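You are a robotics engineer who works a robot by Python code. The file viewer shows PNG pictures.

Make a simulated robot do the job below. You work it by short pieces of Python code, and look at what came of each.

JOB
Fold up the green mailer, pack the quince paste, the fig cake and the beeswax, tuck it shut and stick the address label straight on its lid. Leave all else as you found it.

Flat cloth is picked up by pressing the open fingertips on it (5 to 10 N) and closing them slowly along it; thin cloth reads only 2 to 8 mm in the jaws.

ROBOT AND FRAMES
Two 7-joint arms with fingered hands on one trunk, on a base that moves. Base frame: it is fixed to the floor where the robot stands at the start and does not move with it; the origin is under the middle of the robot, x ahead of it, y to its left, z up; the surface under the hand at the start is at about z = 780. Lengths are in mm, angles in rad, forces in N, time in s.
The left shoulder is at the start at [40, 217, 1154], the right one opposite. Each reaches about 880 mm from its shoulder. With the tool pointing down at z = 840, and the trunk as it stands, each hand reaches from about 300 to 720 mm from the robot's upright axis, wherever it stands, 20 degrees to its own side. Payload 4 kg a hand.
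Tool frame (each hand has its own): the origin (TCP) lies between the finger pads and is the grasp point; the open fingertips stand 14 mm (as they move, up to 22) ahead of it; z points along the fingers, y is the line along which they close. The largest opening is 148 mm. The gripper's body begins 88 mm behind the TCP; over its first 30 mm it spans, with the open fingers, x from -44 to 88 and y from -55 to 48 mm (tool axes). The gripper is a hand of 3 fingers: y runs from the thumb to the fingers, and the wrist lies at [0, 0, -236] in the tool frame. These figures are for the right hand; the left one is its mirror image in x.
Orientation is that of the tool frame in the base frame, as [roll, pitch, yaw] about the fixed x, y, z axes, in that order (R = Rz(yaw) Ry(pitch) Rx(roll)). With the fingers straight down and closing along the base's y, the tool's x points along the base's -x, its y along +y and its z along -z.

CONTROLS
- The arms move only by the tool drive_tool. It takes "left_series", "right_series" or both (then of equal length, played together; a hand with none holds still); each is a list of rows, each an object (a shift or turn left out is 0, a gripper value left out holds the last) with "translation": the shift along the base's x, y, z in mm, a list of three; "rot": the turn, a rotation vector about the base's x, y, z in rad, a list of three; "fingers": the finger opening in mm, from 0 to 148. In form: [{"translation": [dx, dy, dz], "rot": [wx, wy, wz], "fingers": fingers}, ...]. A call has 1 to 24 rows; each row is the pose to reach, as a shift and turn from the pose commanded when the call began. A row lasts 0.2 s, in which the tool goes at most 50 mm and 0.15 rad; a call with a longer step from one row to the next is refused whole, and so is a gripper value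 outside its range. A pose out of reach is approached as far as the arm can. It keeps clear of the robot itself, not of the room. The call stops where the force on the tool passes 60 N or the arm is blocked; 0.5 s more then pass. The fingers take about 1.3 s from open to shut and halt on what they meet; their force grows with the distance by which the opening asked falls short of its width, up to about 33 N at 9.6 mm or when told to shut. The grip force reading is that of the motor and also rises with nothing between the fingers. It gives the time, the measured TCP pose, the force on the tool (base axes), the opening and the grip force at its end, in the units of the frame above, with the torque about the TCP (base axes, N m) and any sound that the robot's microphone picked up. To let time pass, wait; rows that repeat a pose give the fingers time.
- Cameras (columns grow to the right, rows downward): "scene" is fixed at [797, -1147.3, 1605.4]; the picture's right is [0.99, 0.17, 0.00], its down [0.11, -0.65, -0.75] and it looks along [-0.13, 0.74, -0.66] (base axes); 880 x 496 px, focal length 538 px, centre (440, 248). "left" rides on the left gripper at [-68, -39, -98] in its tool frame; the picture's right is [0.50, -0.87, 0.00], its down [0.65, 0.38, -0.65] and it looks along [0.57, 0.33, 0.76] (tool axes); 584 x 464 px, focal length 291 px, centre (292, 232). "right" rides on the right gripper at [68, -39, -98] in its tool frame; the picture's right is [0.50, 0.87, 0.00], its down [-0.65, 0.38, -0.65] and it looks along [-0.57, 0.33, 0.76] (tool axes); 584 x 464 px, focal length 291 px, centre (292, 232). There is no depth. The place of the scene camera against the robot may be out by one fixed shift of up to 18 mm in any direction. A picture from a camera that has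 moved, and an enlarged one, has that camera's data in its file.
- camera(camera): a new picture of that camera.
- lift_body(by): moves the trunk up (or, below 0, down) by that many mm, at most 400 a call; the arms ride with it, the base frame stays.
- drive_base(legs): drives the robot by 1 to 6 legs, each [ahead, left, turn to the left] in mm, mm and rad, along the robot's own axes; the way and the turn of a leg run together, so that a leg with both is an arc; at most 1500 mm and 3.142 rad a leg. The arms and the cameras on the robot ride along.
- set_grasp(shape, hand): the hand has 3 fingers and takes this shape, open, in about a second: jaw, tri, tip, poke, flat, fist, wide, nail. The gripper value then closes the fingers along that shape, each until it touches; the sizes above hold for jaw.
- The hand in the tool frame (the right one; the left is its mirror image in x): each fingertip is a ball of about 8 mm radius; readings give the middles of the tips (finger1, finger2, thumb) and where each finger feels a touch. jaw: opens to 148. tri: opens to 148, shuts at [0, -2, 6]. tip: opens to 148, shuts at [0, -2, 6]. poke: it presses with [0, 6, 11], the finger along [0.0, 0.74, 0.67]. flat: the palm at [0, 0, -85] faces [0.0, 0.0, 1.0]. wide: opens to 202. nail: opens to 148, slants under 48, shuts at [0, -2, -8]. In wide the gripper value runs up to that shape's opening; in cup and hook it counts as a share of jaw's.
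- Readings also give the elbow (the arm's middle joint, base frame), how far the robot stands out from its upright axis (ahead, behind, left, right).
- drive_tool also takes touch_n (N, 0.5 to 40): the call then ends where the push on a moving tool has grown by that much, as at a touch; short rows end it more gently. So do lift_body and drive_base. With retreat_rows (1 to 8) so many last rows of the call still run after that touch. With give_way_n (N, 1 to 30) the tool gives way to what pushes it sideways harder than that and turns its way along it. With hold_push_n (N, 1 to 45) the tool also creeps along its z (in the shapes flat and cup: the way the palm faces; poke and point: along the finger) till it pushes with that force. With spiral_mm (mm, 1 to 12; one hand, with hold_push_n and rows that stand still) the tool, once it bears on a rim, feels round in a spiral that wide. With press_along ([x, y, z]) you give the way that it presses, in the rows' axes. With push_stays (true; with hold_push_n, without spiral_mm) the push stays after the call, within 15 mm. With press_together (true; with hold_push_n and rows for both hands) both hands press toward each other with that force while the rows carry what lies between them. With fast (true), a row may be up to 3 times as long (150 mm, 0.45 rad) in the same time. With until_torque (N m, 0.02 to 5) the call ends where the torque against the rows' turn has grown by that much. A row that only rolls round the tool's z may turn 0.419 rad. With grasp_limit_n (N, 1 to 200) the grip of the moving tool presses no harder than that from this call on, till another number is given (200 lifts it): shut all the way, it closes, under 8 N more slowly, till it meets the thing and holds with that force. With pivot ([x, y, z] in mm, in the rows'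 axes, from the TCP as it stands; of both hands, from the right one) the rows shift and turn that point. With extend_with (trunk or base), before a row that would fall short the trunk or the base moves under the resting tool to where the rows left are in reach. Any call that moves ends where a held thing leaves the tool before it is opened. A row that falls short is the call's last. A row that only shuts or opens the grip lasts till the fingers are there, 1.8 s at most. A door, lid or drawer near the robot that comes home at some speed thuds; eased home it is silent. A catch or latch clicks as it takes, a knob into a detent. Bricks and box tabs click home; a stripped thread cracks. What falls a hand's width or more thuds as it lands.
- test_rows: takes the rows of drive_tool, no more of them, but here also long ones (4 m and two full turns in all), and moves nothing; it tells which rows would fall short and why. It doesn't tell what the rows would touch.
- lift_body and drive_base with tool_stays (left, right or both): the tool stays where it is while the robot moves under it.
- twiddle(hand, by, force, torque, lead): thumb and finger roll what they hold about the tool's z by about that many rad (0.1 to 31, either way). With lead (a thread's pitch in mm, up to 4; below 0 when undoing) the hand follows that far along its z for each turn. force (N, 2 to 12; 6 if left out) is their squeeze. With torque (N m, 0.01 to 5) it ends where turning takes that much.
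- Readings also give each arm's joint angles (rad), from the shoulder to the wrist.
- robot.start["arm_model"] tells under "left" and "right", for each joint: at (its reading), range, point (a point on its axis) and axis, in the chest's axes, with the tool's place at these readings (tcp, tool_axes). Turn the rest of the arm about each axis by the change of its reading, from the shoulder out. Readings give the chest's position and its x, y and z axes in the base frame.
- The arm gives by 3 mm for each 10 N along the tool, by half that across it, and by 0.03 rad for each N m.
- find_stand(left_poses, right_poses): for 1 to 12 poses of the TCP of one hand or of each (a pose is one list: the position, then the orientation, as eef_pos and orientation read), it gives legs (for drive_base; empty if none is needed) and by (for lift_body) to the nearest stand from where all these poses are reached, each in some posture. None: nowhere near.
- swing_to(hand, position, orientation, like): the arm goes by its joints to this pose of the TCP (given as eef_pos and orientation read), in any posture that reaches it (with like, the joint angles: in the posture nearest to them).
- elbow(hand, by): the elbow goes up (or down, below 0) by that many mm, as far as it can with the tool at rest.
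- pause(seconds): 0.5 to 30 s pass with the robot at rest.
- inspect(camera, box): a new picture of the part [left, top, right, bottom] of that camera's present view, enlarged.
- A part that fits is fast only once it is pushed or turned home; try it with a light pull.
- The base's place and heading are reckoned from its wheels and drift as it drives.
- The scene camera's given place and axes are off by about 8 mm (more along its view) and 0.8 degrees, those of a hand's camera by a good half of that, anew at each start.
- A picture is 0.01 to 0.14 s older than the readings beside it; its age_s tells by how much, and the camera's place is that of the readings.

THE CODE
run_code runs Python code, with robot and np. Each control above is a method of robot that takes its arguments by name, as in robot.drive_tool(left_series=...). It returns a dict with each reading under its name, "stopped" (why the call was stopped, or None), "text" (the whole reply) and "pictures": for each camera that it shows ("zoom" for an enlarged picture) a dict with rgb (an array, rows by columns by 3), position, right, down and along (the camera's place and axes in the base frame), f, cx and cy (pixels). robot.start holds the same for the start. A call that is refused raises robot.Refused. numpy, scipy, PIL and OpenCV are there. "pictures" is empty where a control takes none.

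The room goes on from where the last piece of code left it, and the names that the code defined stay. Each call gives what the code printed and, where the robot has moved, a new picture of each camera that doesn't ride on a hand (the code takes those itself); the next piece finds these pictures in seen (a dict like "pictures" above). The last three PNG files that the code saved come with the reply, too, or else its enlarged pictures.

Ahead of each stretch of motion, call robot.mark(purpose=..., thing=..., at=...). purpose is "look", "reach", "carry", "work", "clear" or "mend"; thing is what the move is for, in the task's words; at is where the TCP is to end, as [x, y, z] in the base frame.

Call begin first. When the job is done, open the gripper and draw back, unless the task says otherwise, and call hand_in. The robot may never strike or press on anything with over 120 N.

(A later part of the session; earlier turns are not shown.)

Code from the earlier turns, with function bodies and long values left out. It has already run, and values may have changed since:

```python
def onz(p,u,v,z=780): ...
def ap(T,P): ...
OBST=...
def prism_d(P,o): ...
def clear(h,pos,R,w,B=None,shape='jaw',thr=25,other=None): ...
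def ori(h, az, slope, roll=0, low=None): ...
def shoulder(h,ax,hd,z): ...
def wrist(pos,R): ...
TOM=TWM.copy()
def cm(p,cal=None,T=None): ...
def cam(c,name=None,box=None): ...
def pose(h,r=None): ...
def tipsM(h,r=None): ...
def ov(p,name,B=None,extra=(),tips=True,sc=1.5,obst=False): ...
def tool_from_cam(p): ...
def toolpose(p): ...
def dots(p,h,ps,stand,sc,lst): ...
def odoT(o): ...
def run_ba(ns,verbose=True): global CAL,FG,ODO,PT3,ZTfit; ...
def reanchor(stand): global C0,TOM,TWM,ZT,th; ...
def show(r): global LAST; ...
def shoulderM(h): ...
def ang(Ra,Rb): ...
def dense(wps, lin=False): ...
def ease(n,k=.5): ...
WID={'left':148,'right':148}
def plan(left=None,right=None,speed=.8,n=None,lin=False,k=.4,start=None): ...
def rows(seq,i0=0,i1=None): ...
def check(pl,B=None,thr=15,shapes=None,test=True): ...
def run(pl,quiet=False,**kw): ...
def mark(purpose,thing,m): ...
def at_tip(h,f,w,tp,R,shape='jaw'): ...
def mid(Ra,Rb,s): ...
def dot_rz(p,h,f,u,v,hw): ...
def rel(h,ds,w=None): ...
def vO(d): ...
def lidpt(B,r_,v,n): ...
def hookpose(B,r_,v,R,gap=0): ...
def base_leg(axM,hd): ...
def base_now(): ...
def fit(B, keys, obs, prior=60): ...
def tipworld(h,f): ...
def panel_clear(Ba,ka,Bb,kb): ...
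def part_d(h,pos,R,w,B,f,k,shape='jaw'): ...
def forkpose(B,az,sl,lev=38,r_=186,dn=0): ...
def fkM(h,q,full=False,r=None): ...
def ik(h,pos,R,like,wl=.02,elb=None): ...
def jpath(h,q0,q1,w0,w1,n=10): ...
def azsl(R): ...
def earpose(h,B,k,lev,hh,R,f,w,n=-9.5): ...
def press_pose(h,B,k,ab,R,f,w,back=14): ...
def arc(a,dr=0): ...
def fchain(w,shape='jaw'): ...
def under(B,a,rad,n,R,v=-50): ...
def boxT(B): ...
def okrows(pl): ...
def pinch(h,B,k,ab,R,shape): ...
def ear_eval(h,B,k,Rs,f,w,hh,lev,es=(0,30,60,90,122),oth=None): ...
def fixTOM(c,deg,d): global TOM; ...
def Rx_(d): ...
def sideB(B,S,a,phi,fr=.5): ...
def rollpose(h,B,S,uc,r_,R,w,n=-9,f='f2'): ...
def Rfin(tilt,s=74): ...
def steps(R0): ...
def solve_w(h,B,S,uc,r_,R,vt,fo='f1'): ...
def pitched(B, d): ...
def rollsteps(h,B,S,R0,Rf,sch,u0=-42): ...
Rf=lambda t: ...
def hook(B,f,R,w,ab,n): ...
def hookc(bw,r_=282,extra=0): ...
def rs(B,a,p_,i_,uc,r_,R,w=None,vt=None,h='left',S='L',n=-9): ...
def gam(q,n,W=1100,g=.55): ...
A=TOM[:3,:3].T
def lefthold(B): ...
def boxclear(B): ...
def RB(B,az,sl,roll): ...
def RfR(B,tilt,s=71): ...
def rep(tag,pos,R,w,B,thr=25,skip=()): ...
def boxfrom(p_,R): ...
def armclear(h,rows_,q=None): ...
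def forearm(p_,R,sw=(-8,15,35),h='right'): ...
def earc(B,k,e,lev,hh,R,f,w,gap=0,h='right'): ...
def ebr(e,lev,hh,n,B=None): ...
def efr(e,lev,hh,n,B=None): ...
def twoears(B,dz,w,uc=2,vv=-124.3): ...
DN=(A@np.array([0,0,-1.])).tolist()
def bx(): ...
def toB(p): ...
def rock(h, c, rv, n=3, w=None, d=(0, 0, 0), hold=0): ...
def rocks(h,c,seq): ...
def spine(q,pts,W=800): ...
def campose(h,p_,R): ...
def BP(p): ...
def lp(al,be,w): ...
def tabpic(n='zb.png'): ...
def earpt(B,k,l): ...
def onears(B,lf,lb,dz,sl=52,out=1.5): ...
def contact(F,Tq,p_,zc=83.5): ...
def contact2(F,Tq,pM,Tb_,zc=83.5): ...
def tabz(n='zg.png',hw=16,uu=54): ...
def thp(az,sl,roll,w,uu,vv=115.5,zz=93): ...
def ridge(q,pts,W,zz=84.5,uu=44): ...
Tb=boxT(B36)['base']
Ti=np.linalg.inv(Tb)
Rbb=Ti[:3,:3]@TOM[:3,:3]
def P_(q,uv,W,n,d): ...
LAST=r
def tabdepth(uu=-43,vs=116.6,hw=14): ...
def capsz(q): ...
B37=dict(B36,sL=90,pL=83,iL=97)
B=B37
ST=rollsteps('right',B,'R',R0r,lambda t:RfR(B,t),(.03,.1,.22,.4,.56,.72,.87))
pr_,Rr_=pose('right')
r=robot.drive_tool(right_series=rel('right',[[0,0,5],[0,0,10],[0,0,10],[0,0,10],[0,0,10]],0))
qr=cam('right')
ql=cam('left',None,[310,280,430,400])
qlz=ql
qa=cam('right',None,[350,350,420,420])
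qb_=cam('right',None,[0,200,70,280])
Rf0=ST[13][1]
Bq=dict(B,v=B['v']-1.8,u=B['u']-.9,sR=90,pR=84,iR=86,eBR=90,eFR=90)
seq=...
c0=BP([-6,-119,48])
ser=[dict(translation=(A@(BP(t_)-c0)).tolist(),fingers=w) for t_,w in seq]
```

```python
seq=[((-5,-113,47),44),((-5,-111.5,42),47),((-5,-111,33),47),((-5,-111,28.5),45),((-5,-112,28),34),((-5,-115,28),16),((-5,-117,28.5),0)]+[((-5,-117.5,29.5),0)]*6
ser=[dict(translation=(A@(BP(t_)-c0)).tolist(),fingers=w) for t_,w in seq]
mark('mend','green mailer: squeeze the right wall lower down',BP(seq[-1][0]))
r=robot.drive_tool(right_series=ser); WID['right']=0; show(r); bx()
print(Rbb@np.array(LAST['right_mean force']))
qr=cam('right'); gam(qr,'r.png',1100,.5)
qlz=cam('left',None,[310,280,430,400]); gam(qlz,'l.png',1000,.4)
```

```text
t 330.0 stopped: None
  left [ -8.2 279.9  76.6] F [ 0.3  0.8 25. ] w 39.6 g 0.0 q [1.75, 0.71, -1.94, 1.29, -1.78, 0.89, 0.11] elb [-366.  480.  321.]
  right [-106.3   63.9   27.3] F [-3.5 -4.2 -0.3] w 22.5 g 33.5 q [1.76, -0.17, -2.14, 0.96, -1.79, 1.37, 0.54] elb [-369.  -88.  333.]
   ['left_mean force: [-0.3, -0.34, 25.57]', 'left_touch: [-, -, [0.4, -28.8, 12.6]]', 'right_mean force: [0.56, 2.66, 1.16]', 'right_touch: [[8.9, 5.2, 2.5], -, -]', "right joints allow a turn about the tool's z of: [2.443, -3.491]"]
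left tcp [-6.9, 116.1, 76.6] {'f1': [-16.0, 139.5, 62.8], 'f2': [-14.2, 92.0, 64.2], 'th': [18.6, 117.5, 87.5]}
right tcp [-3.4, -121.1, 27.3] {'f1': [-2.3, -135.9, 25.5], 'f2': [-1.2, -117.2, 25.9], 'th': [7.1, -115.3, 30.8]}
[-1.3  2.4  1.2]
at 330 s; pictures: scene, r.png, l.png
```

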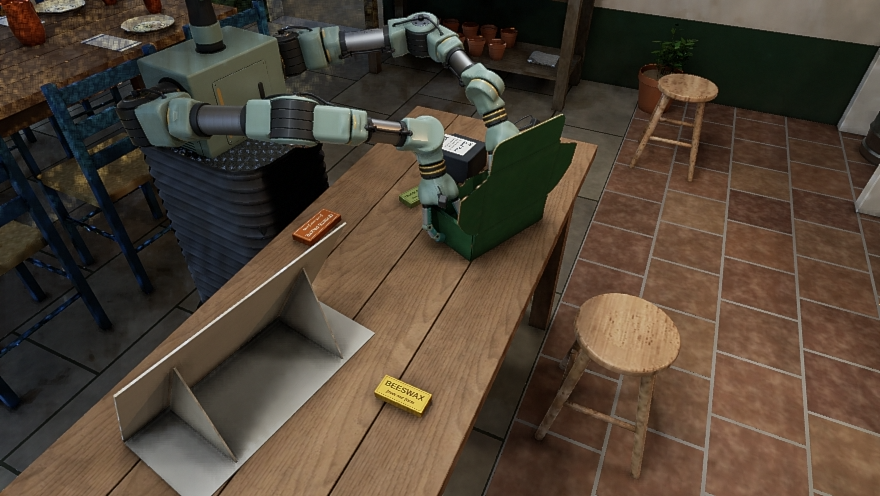

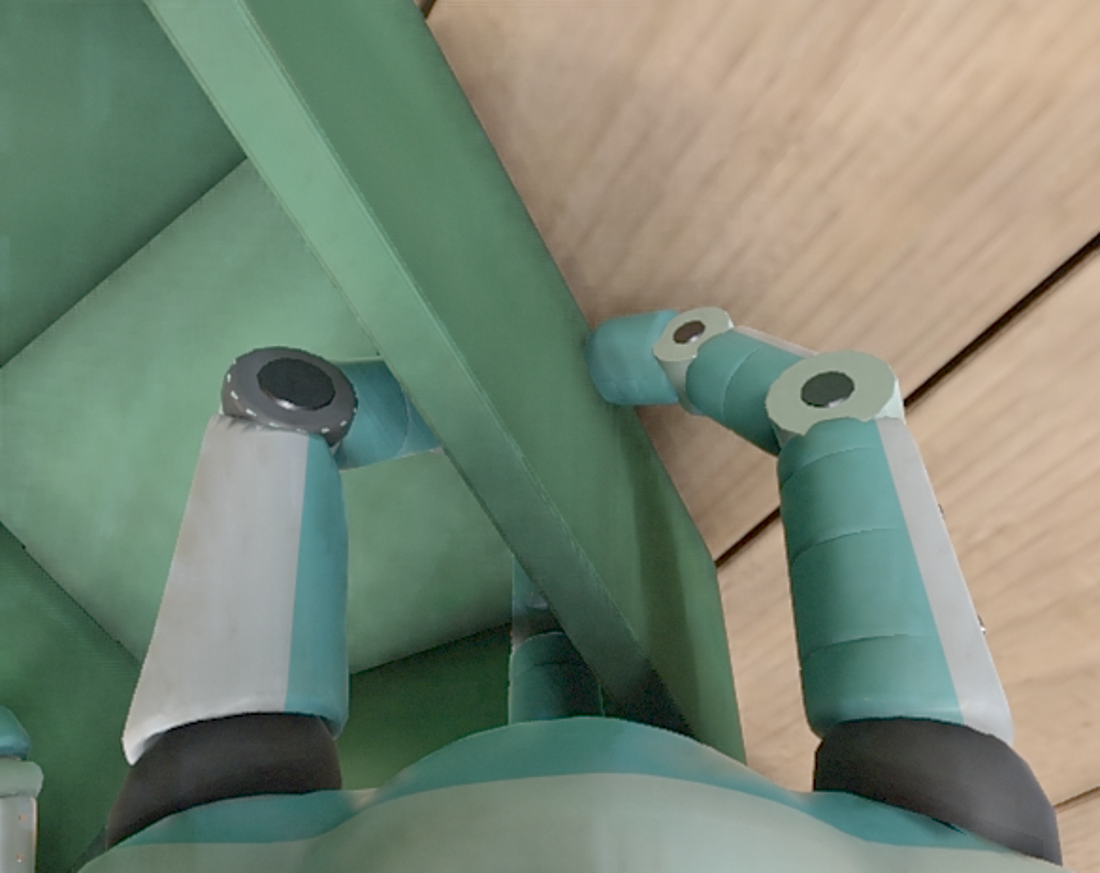

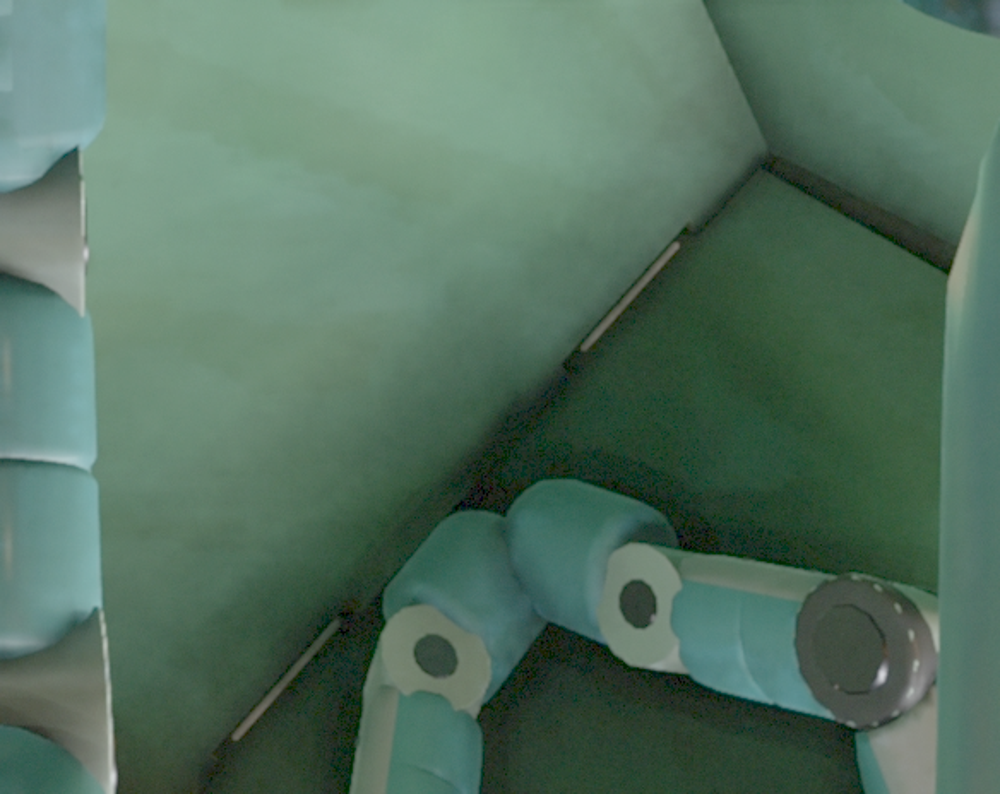

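```python
pr_,Rr_=pose('right')
mark('work','green mailer: press the right tabs home',pr_-[0,0,2])
r=robot.drive_tool(right_series=rel('right',[[0,0,0]]*9,0),hold_push_n=34,press_along=DN); show(r); bx()
qlz=cam('left',None,[370,295,410,335]); gam(qlz,'l.png',800,.35)
qr=cam('right'); gam(qr,'r.png',1100,.5)
```

```text
t 332.1 stopped: None
  left [ -9.2 279.3  76.7] F [ 3.2  0.5 21.5] w 39.1 g 0.1 q [1.74, 0.7, -1.94, 1.28, -1.77, 0.89, 0.1] elb [-368.  475.  322.]
  right [-107.6   63.2   19.1] F [-13.6  -8.3  31.8] w 22.9 g 33.0 q [1.74, -0.18, -2.15, 0.94, -1.81, 1.35, 0.56] elb [-369.  -86.  325.]
   ['left_mean force: [2.11, 0.39, 22.53]', 'left_touch: [-, -, [-0.8, -29.6, 12.2]]', 'right_mean force: [-10.86, -4.72, 21.95]', 'right_touch: [[9.0, 2.6, 0.2], -, -]', "right joints allow a turn about the tool's z of: [2.443, -3.491]", 'heard: click, click']
left tcp [-7.6, 115.2, 76.7] {'f1': [-16.7, 138.5, 63.0], 'f2': [-14.9, 91.1, 64.4], 'th': [20.0, 116.2, 87.8]}
right tcp [-4.3, -122.3, 19.1] {'f1': [-2.5, -136.2, 19.6], 'f2': [-2.2, -117.5, 18.1], 'th': [6.2, -116.6, 22.8]}
at 332 s; pictures: scene, l.png, r.png
```

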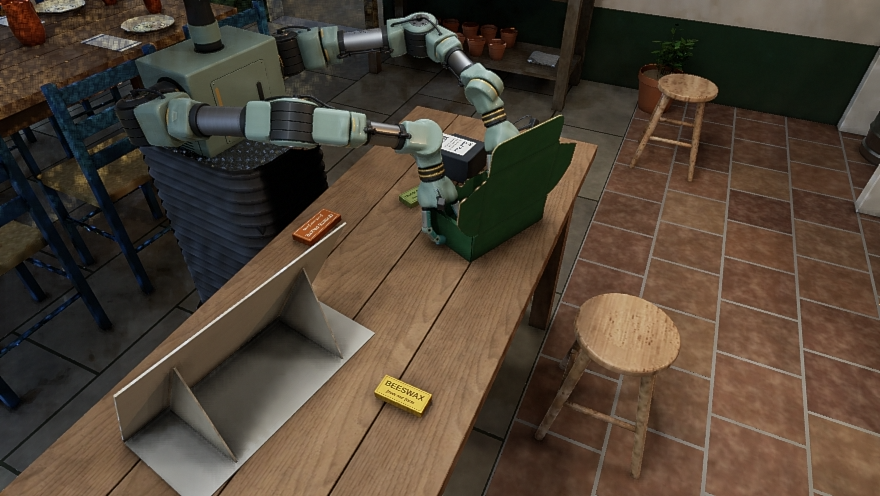

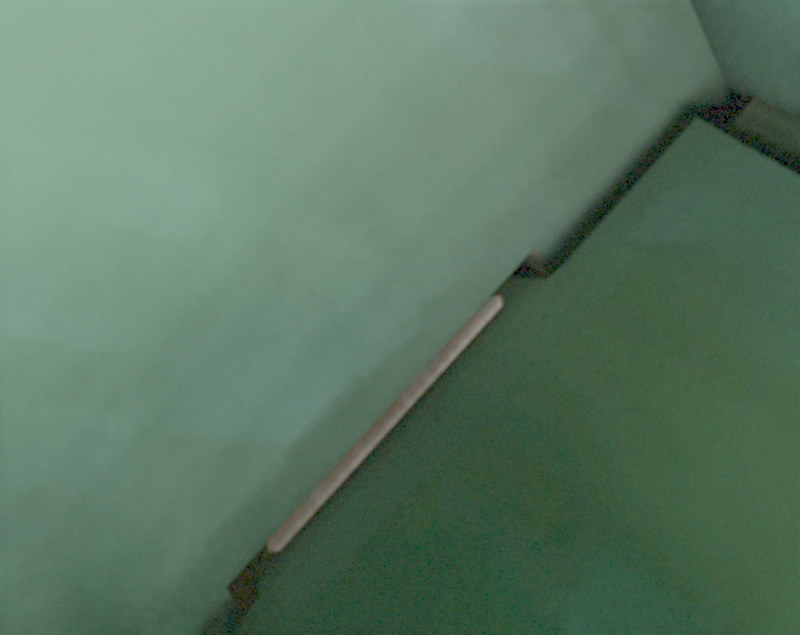

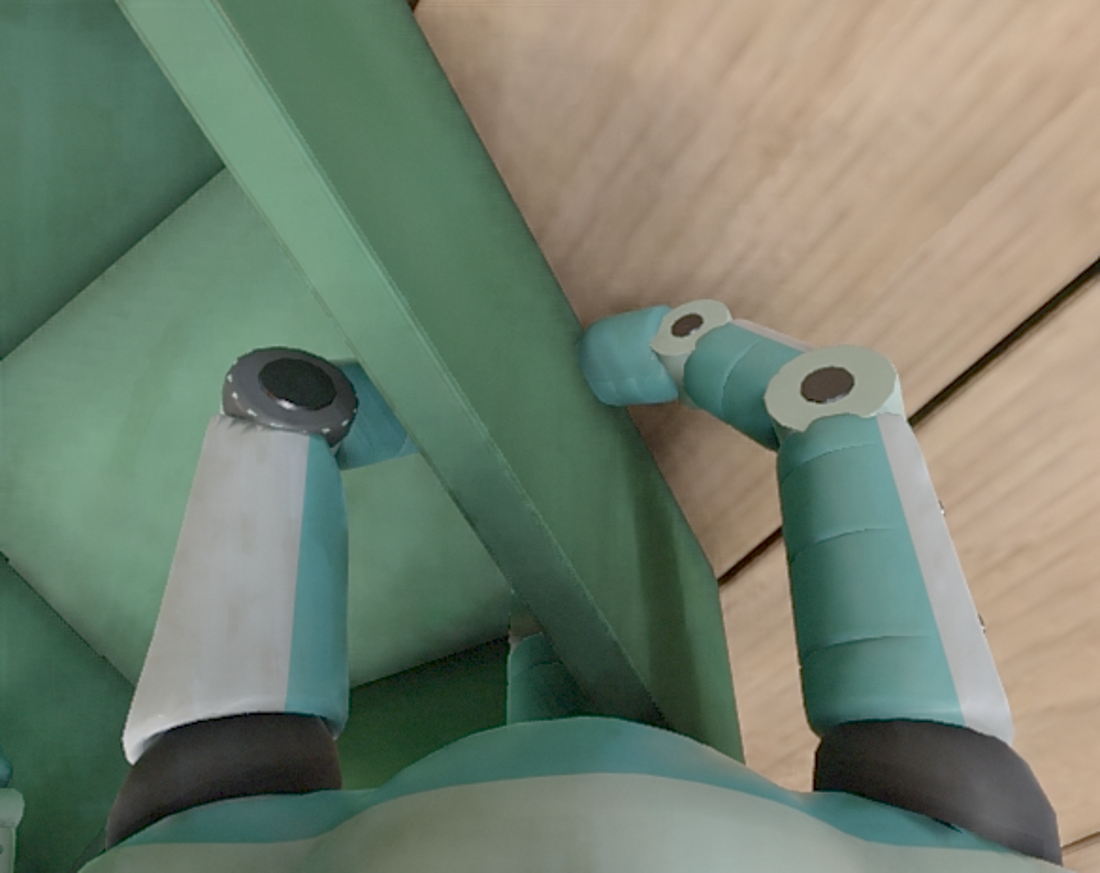

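```python
t=robot.test_rows(left_series=[{}],right_series=[{}]); print(t['text'])
c=robot.camera(camera='scene'); print(c['text'][:1800])
print(OBST)
print([ (w,fchain(w)[3].round(1).tolist()) for w in (0,10,20,40,60,80,100,120,148)])
```

```text
every row is in reach
left fingertips at the last pose, as now bent (base frame): [[822.0, 55.0, 826.0], [792.0, 17.0, 827.0], [836.0, 14.0, 849.0]]
right fingertips at the last pose, as now bent (base frame): [[659.0, -165.0, 782.0], [671.0, -152.0, 780.0], [678.0, -155.0, 785.0]]
taken
{'soap': (array([[-255.,  244.],
       [-211.,  225.],
       [-244.,  147.],
       [-288.,  166.]]), 0, 20), 'disp': (array([[-292.,  322.],
       [-155.,  307.],
       [-141.,  428.],
       [-280.,  443.]]), 0, 79), 'fig': (array([[-88., 409.],
       [-59., 452.],
       [ 25., 399.],
       [ -3., 354.]]), 0, 20), 'wax': (array([[ -48., -383.],
       [ -46., -343.],
       [  48., -346.],
       [  47., -387.]]), 0, 20), 'quince': (array([[-448.,  -80.],
       [-437.,   38.],
       [-382.,   33.],
       [-392.,  -85.]]), 0, 20), 'bbase': (array([[-120., -257.],
       [-307., -226.],
       [-384., -632.],
       [-197., -665.]]), 0, 4), 'table': (array([[-490.,  690.],
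       [ 129.,  672.],
       [ 131., -900.],
       [-492., -900.]]), -60, 0)}
[(0, [8.0, 6.0]), (10, [13.0, 6.0]), (20, [18.0, 6.0]), (40, [28.0, 6.0]), (60, [38.0, 6.0]), (80, [48.0, 6.0]), (100, [58.0, 6.0]), (120, [68.0, 6.0]), (148, [82.0, 6.0])]
at 332 s; pictures: scene
```

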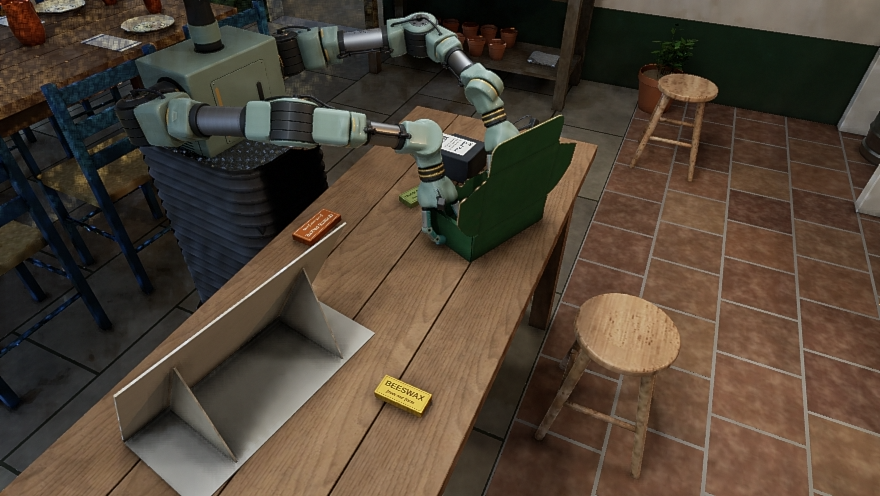

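```python
import ast
def cmdpos(h,Rc):
    t=robot.test_rows(**{h+'_series':[{}]})['text']; l=[x for x in t.split('\n') if x.startswith(h+' fingertips')][0]
    X=np.array([ap(TOM,x) for x in ast.literal_eval(l.split(': ')[-1])]); return (X-np.array(LAST[h+'_fingertips'])@Rc.T).mean(0)
Rlc=thp(0,60,0,40,15)[1]; cl=cmdpos('left',Rlc); cr=cmdpos('right',Rf0)
pl_,Rl_=pose('left'); pr_,Rr_=pose('right'); print(cl-pl_,cr-pr_,np.degrees(ang(Rlc,Rl_)),np.degrees(ang(Rf0,Rr_)))
def gpose(h,c,az,sl,b,zf=14,ahead=5):
    R=ori(h,az,sl,0); rf=(b/2+7)/.866; m=np.array([c[0]+ahead*np.cos(np.radians(az)),c[1]+ahead*np.sin(np.radians(az)),zf])
    return m-R@np.array([0,rf/2,6]),R,2*((b/2+17)/.866-8)
B38=dict(B37,u=B37['u']-2.2,v=B37['v']-4.6,sR=90,pR=85,iR=95,eBR=90,eFR=90)
Bt=dict(B38,u=-105,v=92,yaw=-6)
gF=gpose('left',(-31,402),-33,56,53)
preF=gF[0]-gF[1][:,2]*30+[0,0,45]
D_=boxT(Bt)['base']@np.linalg.inv(boxT(B38)['base'])
g0=pr_+[0,0,.5]
N_=14
Ls=plan(left=[(pl_+[0,0,6],Rlc,42),(pl_+[-6,6,42],Rlc,52),(preF+[6,-35,48],gF[1],76),(preF,gF[1],gF[2])],start={'left':(cl,Rlc,40)},n=N_)['left']
Rs_=[(cr,Rf0,0),((cr+g0)/2,Rf0,0),(g0,Rf0,0),(g0,Rf0,0),(g0,Rf0,0)]; Bs_=[B38]*5
for s in ease(N_-4,.4):
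    Bi=dict(B38,**{k:B38[k]*(1-s)+Bt[k]*s for k in ('u','v','yaw')}); Di=boxT(Bi)['base']@np.linalg.inv(boxT(B38)['base'])
    Rs_.append((ap(Di,g0),Di[:3,:3]@Rf0,0)); Bs_.append(Bi)
PL={'left':Ls,'right':Rs_}
for i in range(N_+1): print(i,Ls[i][0].round(),clear('left',*Ls[i],Bs_[i],thr=22)[:3],Rs_[i][0].round(),forearm(*Rs_[i][:2]))
print(okrows(PL)); print([boxclear(b) for b in Bs_[4::3]+[Bt]])
print('grasp',clear('left',*gF,Bt,thr=40))
```

```text
[ -2.2   4.1 -16.7] [  1.8   3.9 -17. ] 5.771202727084137 1.1694409496983011
0 [-11. 283.  60.] [(-10, 'th', 'pL'), (-10, 'th', 'sL'), (-8, 'thtip', 'eBL')] [-106.   67.    2.] 157
1 [-10. 281.  70.] [(-8, 'thtip', 'sL'), (-7, 'th', 'pL'), (-6, 'thtip', 'iL')] [-107.   65.   11.] 156
2 [ -9. 279.  82.] [(-2, 'thtip', 'iL'), (-2, 'thtip', 'pL'), (-1, 'thtip', 'sL')] [-108.   63.   20.] 155
3 [-10. 280.  97.] [(13, 'f1tip', 'pL'), (13, 'f1tip', 'sL'), (13, 'f2tip', 'iL')] [-108.   63.   20.] 155
4 [-14. 283. 113.] [(18, 'f2tip', 'iL'), (18, 'f2tip', 'pL'), (21, 'f1tip', 'pL')] [-108.   63.   20.] 155
5 [-16. 289. 123.] [(19, 'f2tip', 'iL'), (19, 'f2tip', 'pL')] [-109.   57.   20.] 148
6 [-18. 302. 131.] [] [-110.   48.   20.] 140
7 [-20. 321. 139.] [] [-112.   39.   20.] 133
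8 [-22. 341. 144.] [] [-113.   28.   20.] 126
9 [-23. 359. 147.] [] [-115.   18.   20.] 119
10 [-25. 372. 147.] [] [-117.    8.   20.] 113
11 [-27. 382. 138.] [] [-118.   -2.   20.] 109
12 [-28. 390. 126.] [] [-120.  -11.   20.] 105
13 [-29. 397. 112.] [] [-121.  -18.   20.] 101
14 [-30. 402. 100.] [] [-122.  -24.   20.] 99
(True, 'every row is in reach')
[[(63, 'fw', 'disp'), (67, 'base', 'fig'), (68, 'sL', 'fig'), (69, 'base', 'disp')], [(48, 'eFL', 'disp'), (49, 'fw', 'disp'), (55, 'base', 'disp'), (55, 'sL', 'disp')], [(49, 'fw', 'disp'), (50, 'base', 'disp'), (50, 'eFL', 'disp'), (51, 'sL', 'disp')], [(42, 'eFL', 'soap'), (43, 'base', 'soap'), (43, 'fw', 'soap'), (44, 'sL', 'soap')], [(35, 'eFL', 'soap'), (36, 'fw', 'soap'), (37, 'base', 'soap'), (37, 'sL', 'soap')]]
grasp [(2, 'f1tip', 'table'), (2, 'f2tip', 'table'), (7, 'f1tip', 'fig'), (9, 'f2tip', 'fig'), (27, 'thtip', 'fig'), (37, 'palm', 'disp')]
at 332 s; pictures: scene
```

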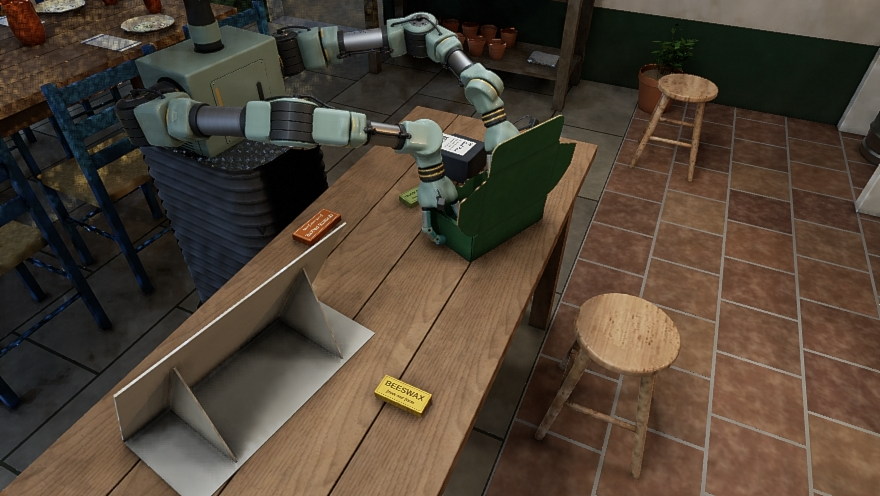

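```python
PL['right']=[(p+[0,0,0.7*(i>1)],R,w) for i,(p,R,w) in enumerate(Rs_)]
mark('carry','green mailer: slide the tray into reach for packing',PL['right'][-1][0]); r=run(PL)
z=cam('scene',None,[340,110,600,290]); ov(z,'z.png',Bt,sc=1200/z['rgb'].shape[1],tips=True,obst=True); zs=z
ql=cam('left'); ov(ql,'l.png',Bt,sc=2,tips=False,obst=True)
qr=cam('right'); ov(qr,'r.png',Bt,sc=2,tips=False)
```

```text
t 336.3 stopped: None
  left [-29.4 402.4  99. ] F [0.6 0.4 0.7] w 83.9 g 0.0 q [1.75, 0.95, -1.87, 1.24, -1.52, 0.98, -0.49] elb [-422.  550.  316.]
  right [-119.7  -23.6   20.2] F [-0.4  2.2  4.3] w 21.2 g 32.7 q [1.81, 0.15, -2.14, 1.36, -1.86, 1.15, 0.39] elb [-375. -208.  356.]
   ['right_touch: [[6.0, 3.0, 0.9], [-25.3, 23.5, -76.0], -]', "left joints allow a turn about the tool's z of: [2.443, -3.491]", "right joints allow a turn about the tool's z of: [3.142, -3.316]"]
at 336 s; pictures: scene, z.png, l.png, r.png
```

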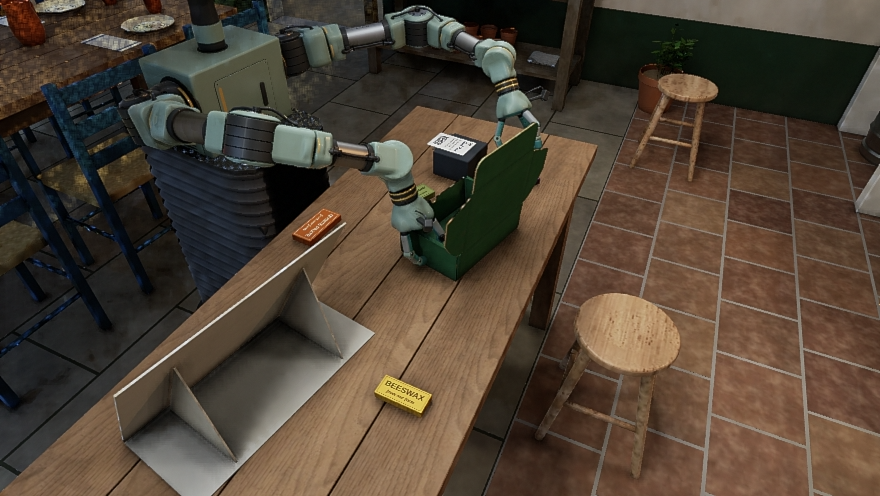

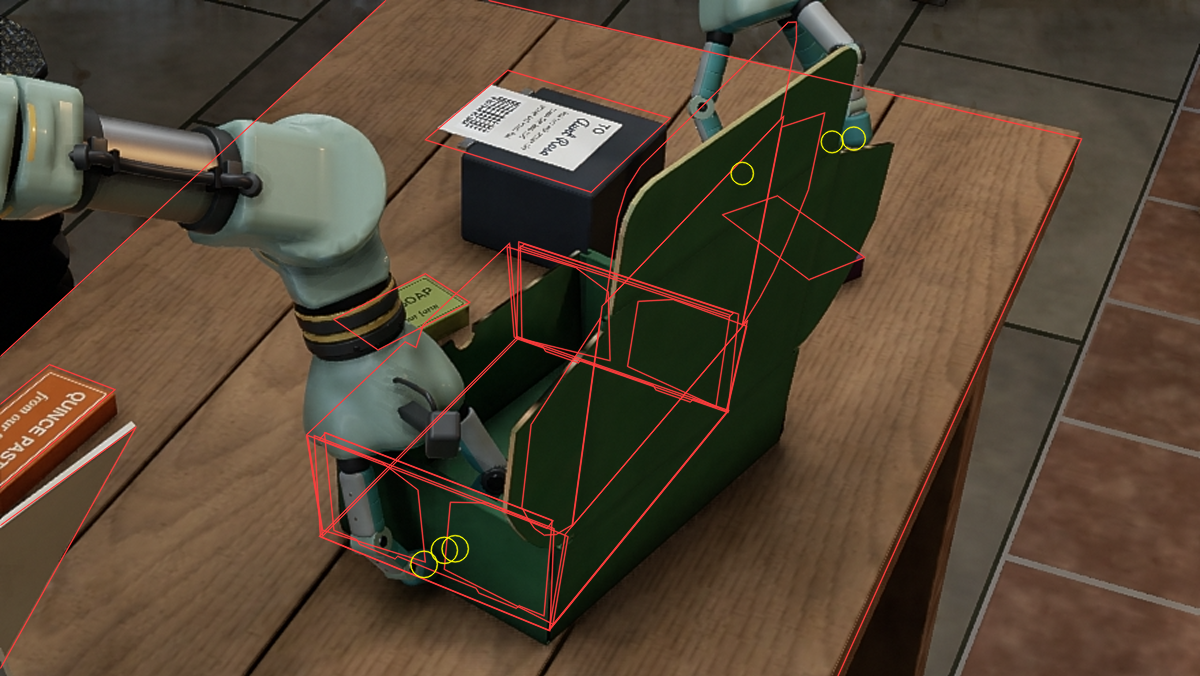

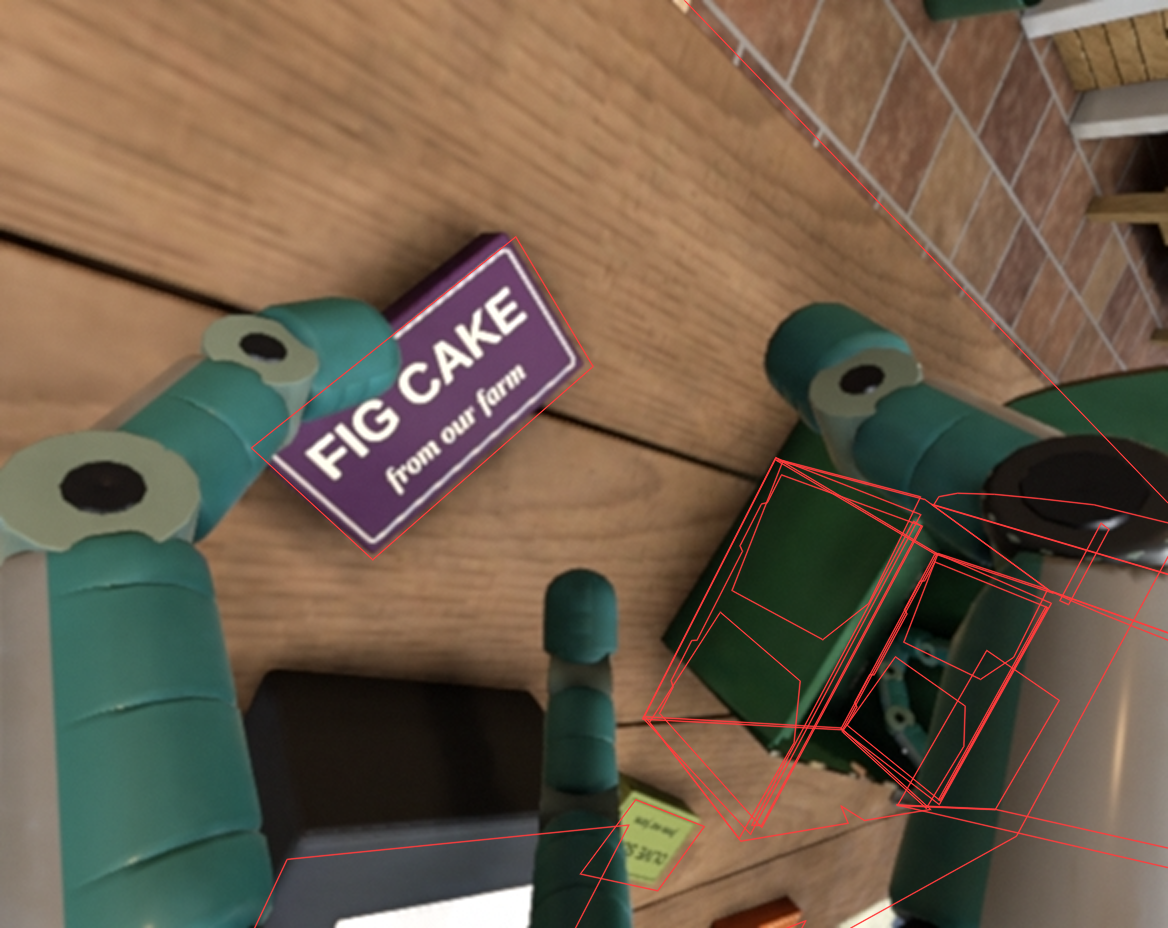

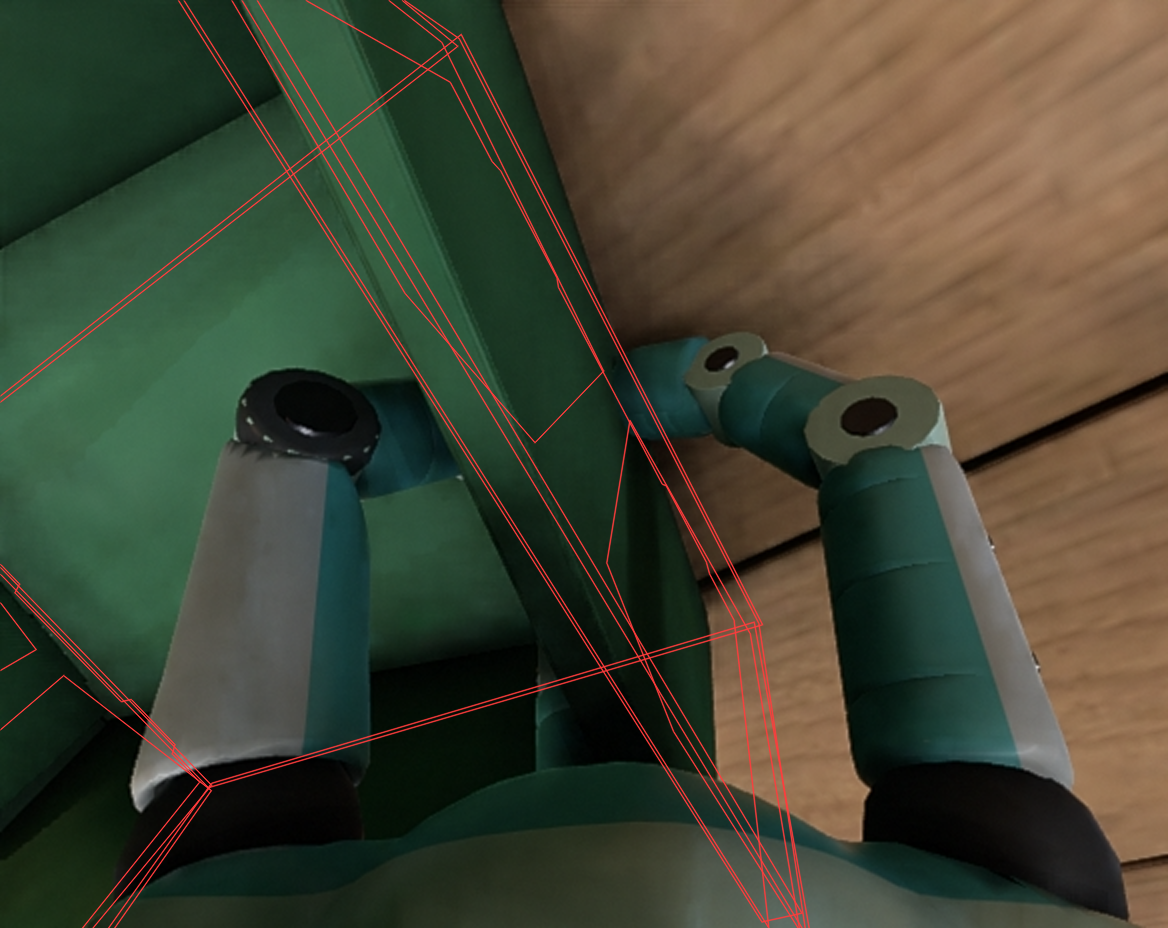

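```python
scz=1200/zs['rgb'].shape[1]
B39=fit(Bt,['u','v','yaw','bw','lid','fw'],[(zs,scz,'base',(82,-125,0),(547,643)),(zs,scz,'base',(83,124,0),(782,440)),(zs,scz,'wL',(286,184),(892,143)),(zs,scz,'wR',(286,-184),(513,432)),(ql,2,'base',(-82,125.4,0),(663,638)),(ql,2,'sL',(-82,204.5,1.5),(768,748))])
qM=cm(ql)
F_=[onz(qM,u/2,v/2,20) for u,v in ((513,239),(590,367),(373,555),(256,452))]; print(np.round(F_,1))
print('disp bottom',[onz(qM,u/2,v/2,0).round(1) for u,v in ((268,671),(530,690))],'top',[onz(qM,u/2,v/2,75).round(1) for u,v in ((275,835),(535,813))])
qa=cam('left',None,[110,100,310,290]); gam(qa,'a.png',1100,.7)
ov(zs,'z.png',B39,sc=scz,tips=False)
```

```text
{'u': -79.9, 'v': 94.3, 'yaw': -14.9, 'bw': 77.1, 'lid': 13.9, 'fw': 84.5} res [ 1.5  0.  -0.1  1.1  0.6  1.2 -0.4 -0.9 -4.1  2.3  3.6  0.5]
[[ 23.9 399.5  20. ]
 [ -3.7 354.9  20. ]
 [-86.5 409.2  20. ]
 [-60.  450.5  20. ]]
disp bottom [array([-143.3,  423.9,    0. ]), array([-154.4,  307.4,    0. ])] top [array([-137.4,  431.1,   75. ]), array([-145.7,  350.8,   75. ])]
at 336 s; pictures: a.png, z.png
```

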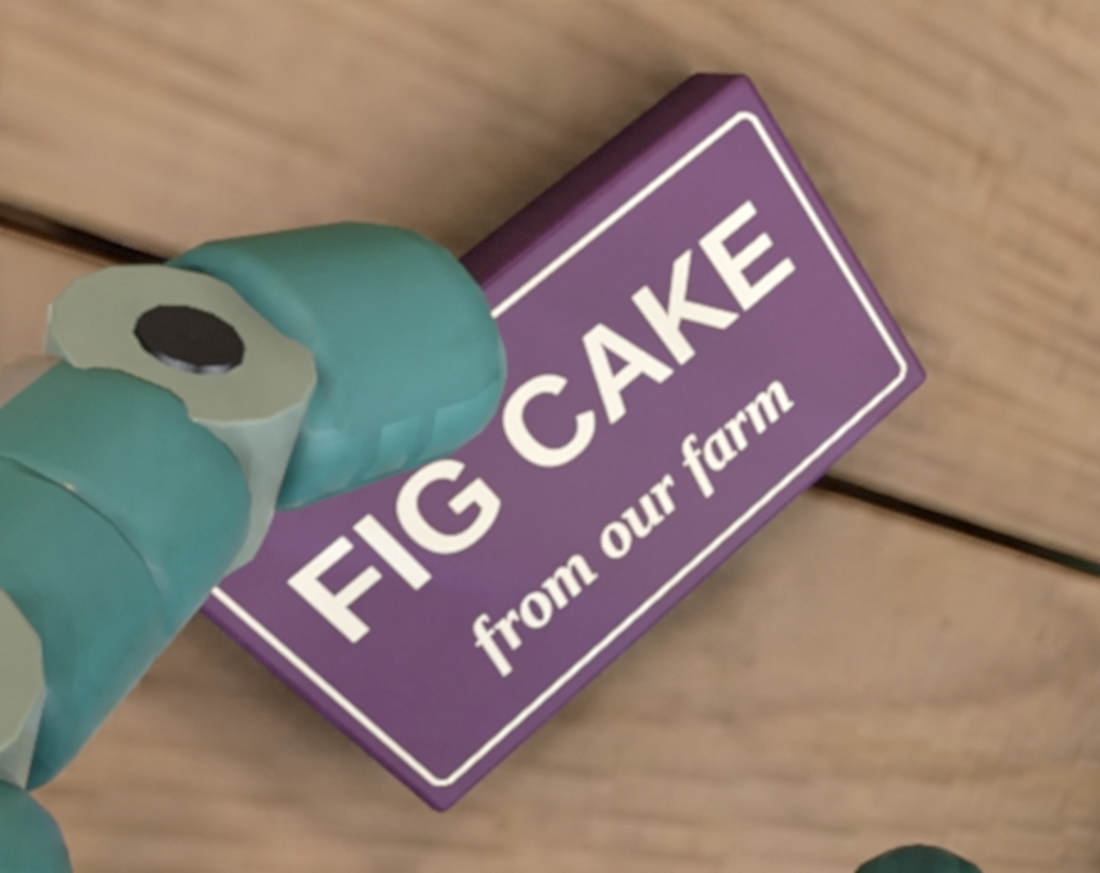

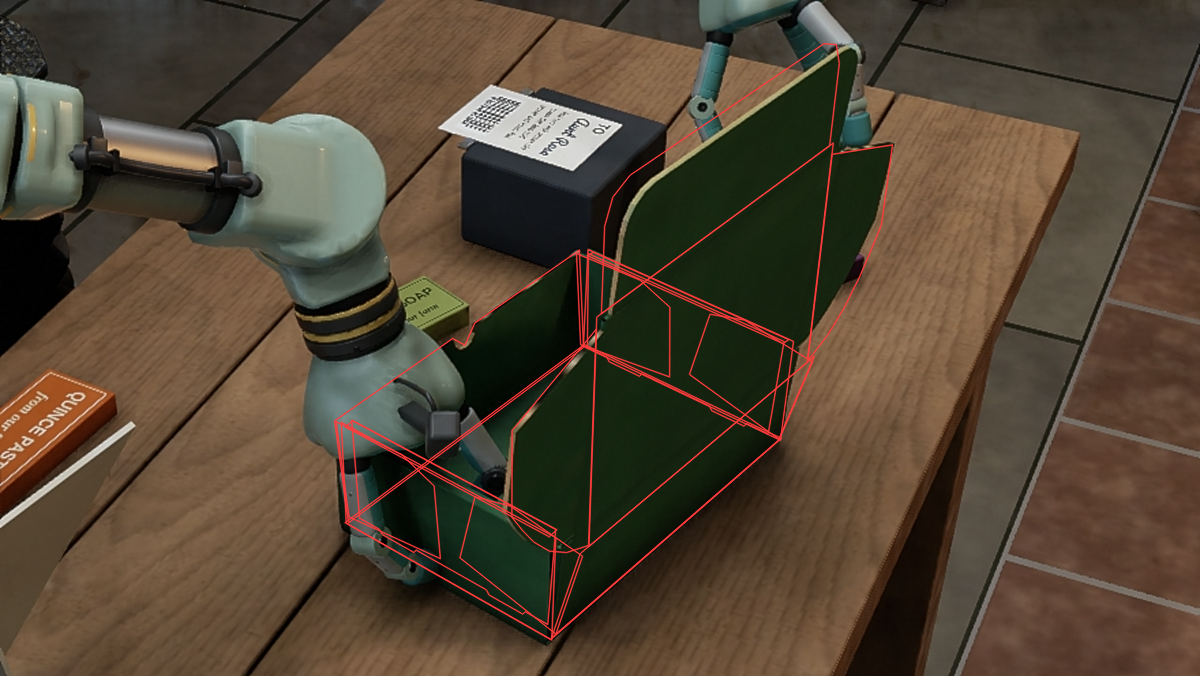

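```python
obs=[(zs,scz,'base',(82,-125,0),(547,643)),(zs,scz,'base',(83,124,0),(782,440)),(zs,scz,'wL',(286,184),(892,143)),(zs,scz,'wR',(286,-184),(513,432)),(ql,2,'base',(-82,125.4,0),(663,638)),(ql,2,'sL',(-82,204.5,1.5),(768,748)),(zs,scz,'fw',(-160,122),(578,251))]
B39=fit(Bt,['u','v','yaw'],obs)
B39b=fit(Bt,['u','v','yaw','lid','roll','z'],obs)
ov(zs,'z.png',B39,sc=scz,tips=False); ov(qr,'r.png',B39,sc=2,tips=False); ov(ql,'l.png',B39,sc=2,tips=False)
```

```text
{'u': -80.3, 'v': 93.6, 'yaw': -15.0} res [ 0.5  0.4 -0.7  1.5  1.9  1.1  0.1 -1.1 -3.7  2.5  4.   0.6 -0.3 -0.9]
{'u': -80.4, 'v': 95.6, 'yaw': -14.9, 'lid': 2.1, 'roll': 0.2, 'z': -1.6} res [ 1.5  0.6 -0.3  1.2  0.5  0.7 -0.5 -0.4 -5.8  2.   1.6  0.2  0.1 -0.8]
at 336 s; pictures: z.png, r.png, l.png
```

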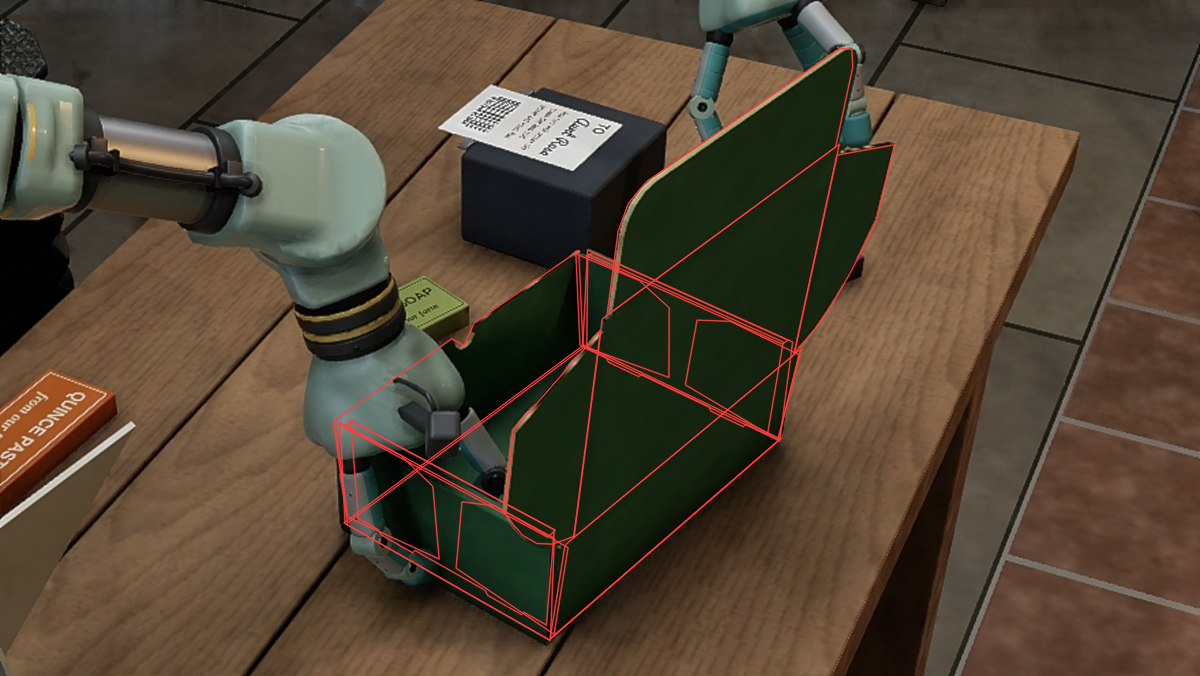

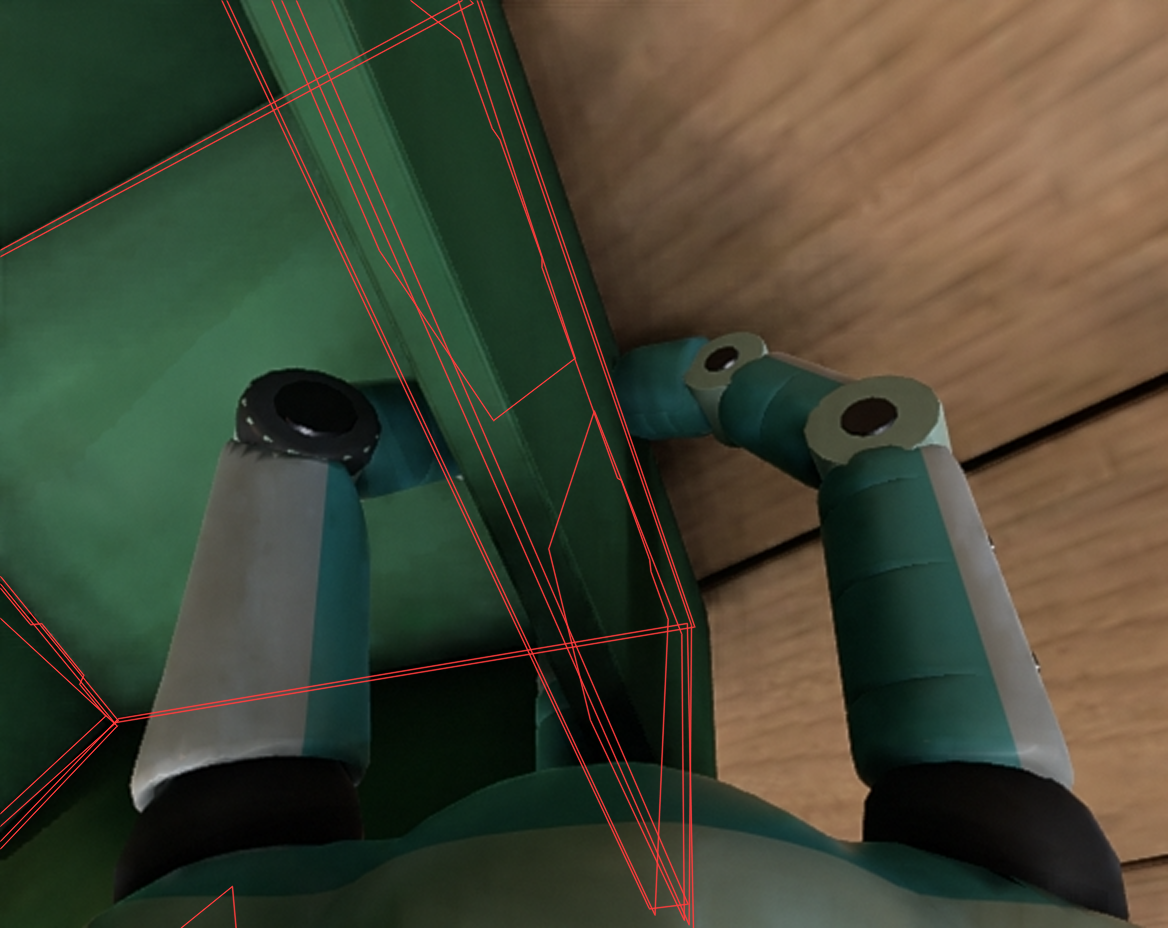

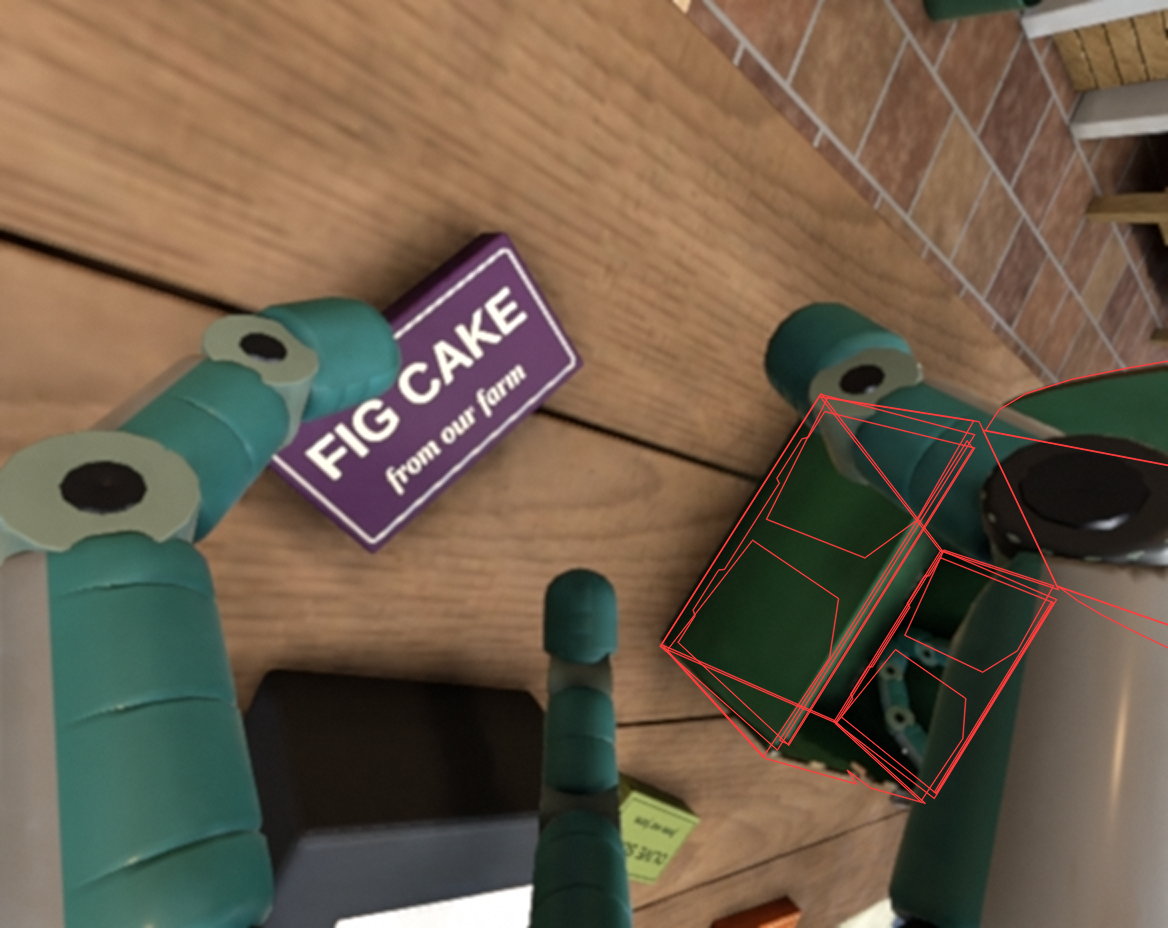

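```python
B40=dict(B39,u=-81,v=91.5,yaw=-15.2); B=B40; B26=B40
def setB(Bx):
    global Tb,Ti,Rbb,B,B26
    B=Bx; B26=Bx; Tb=boxT(Bx)['base']; Ti=np.linalg.inv(Tb); Rbb=Tb[:3,:3].T
setB(B40)
def PM(q,uv,W,z): s=W/q['rgb'].shape[1]; return onz(cm(q),uv[0]/s,uv[1]/s,z)
bt=PM(qa,(697,73),1100,0)
for h_ in (16,18,20,22,24): print(h_,PM(qa,(748,77),1100,h_).round(1),bt.round(1))
C=[PM(qa,uv,1100,20) for uv in ((748,77),(926,377),(443,810))]; print(np.round(C,1),np.linalg.norm(C[0]-C[1]),np.linalg.norm(C[1]-C[2]),np.degrees(np.arctan2(*(C[1]-C[2])[1::-1])),(C[0]+C[2])/2)
zq=cam('scene',None,[280,195,355,255]); ov(zq,'q.png',None,sc=900/zq['rgb'].shape[1],obst=True,tips=False)
```

```text
16 [ 25.2 400.5  16. ] [ 25.3 401.3   0. ]
18 [ 24.8 401.4  18. ] [ 25.3 401.3   0. ]
20 [ 24.4 402.2  20. ] [ 25.3 401.3   0. ]
22 [ 24.1 403.1  22. ] [ 25.3 401.3   0. ]
24 [ 23.7 403.9  24. ] [ 25.3 401.3   0. ]
[[ 24.4 402.2  20. ]
 [ -3.6 358.1  20. ]
 [-85.5 409.4  20. ]] 52.251033035983156 96.68613895119756 -32.05970928545606 [-30.5 405.8  20. ]
at 336 s; pictures: q.png
```

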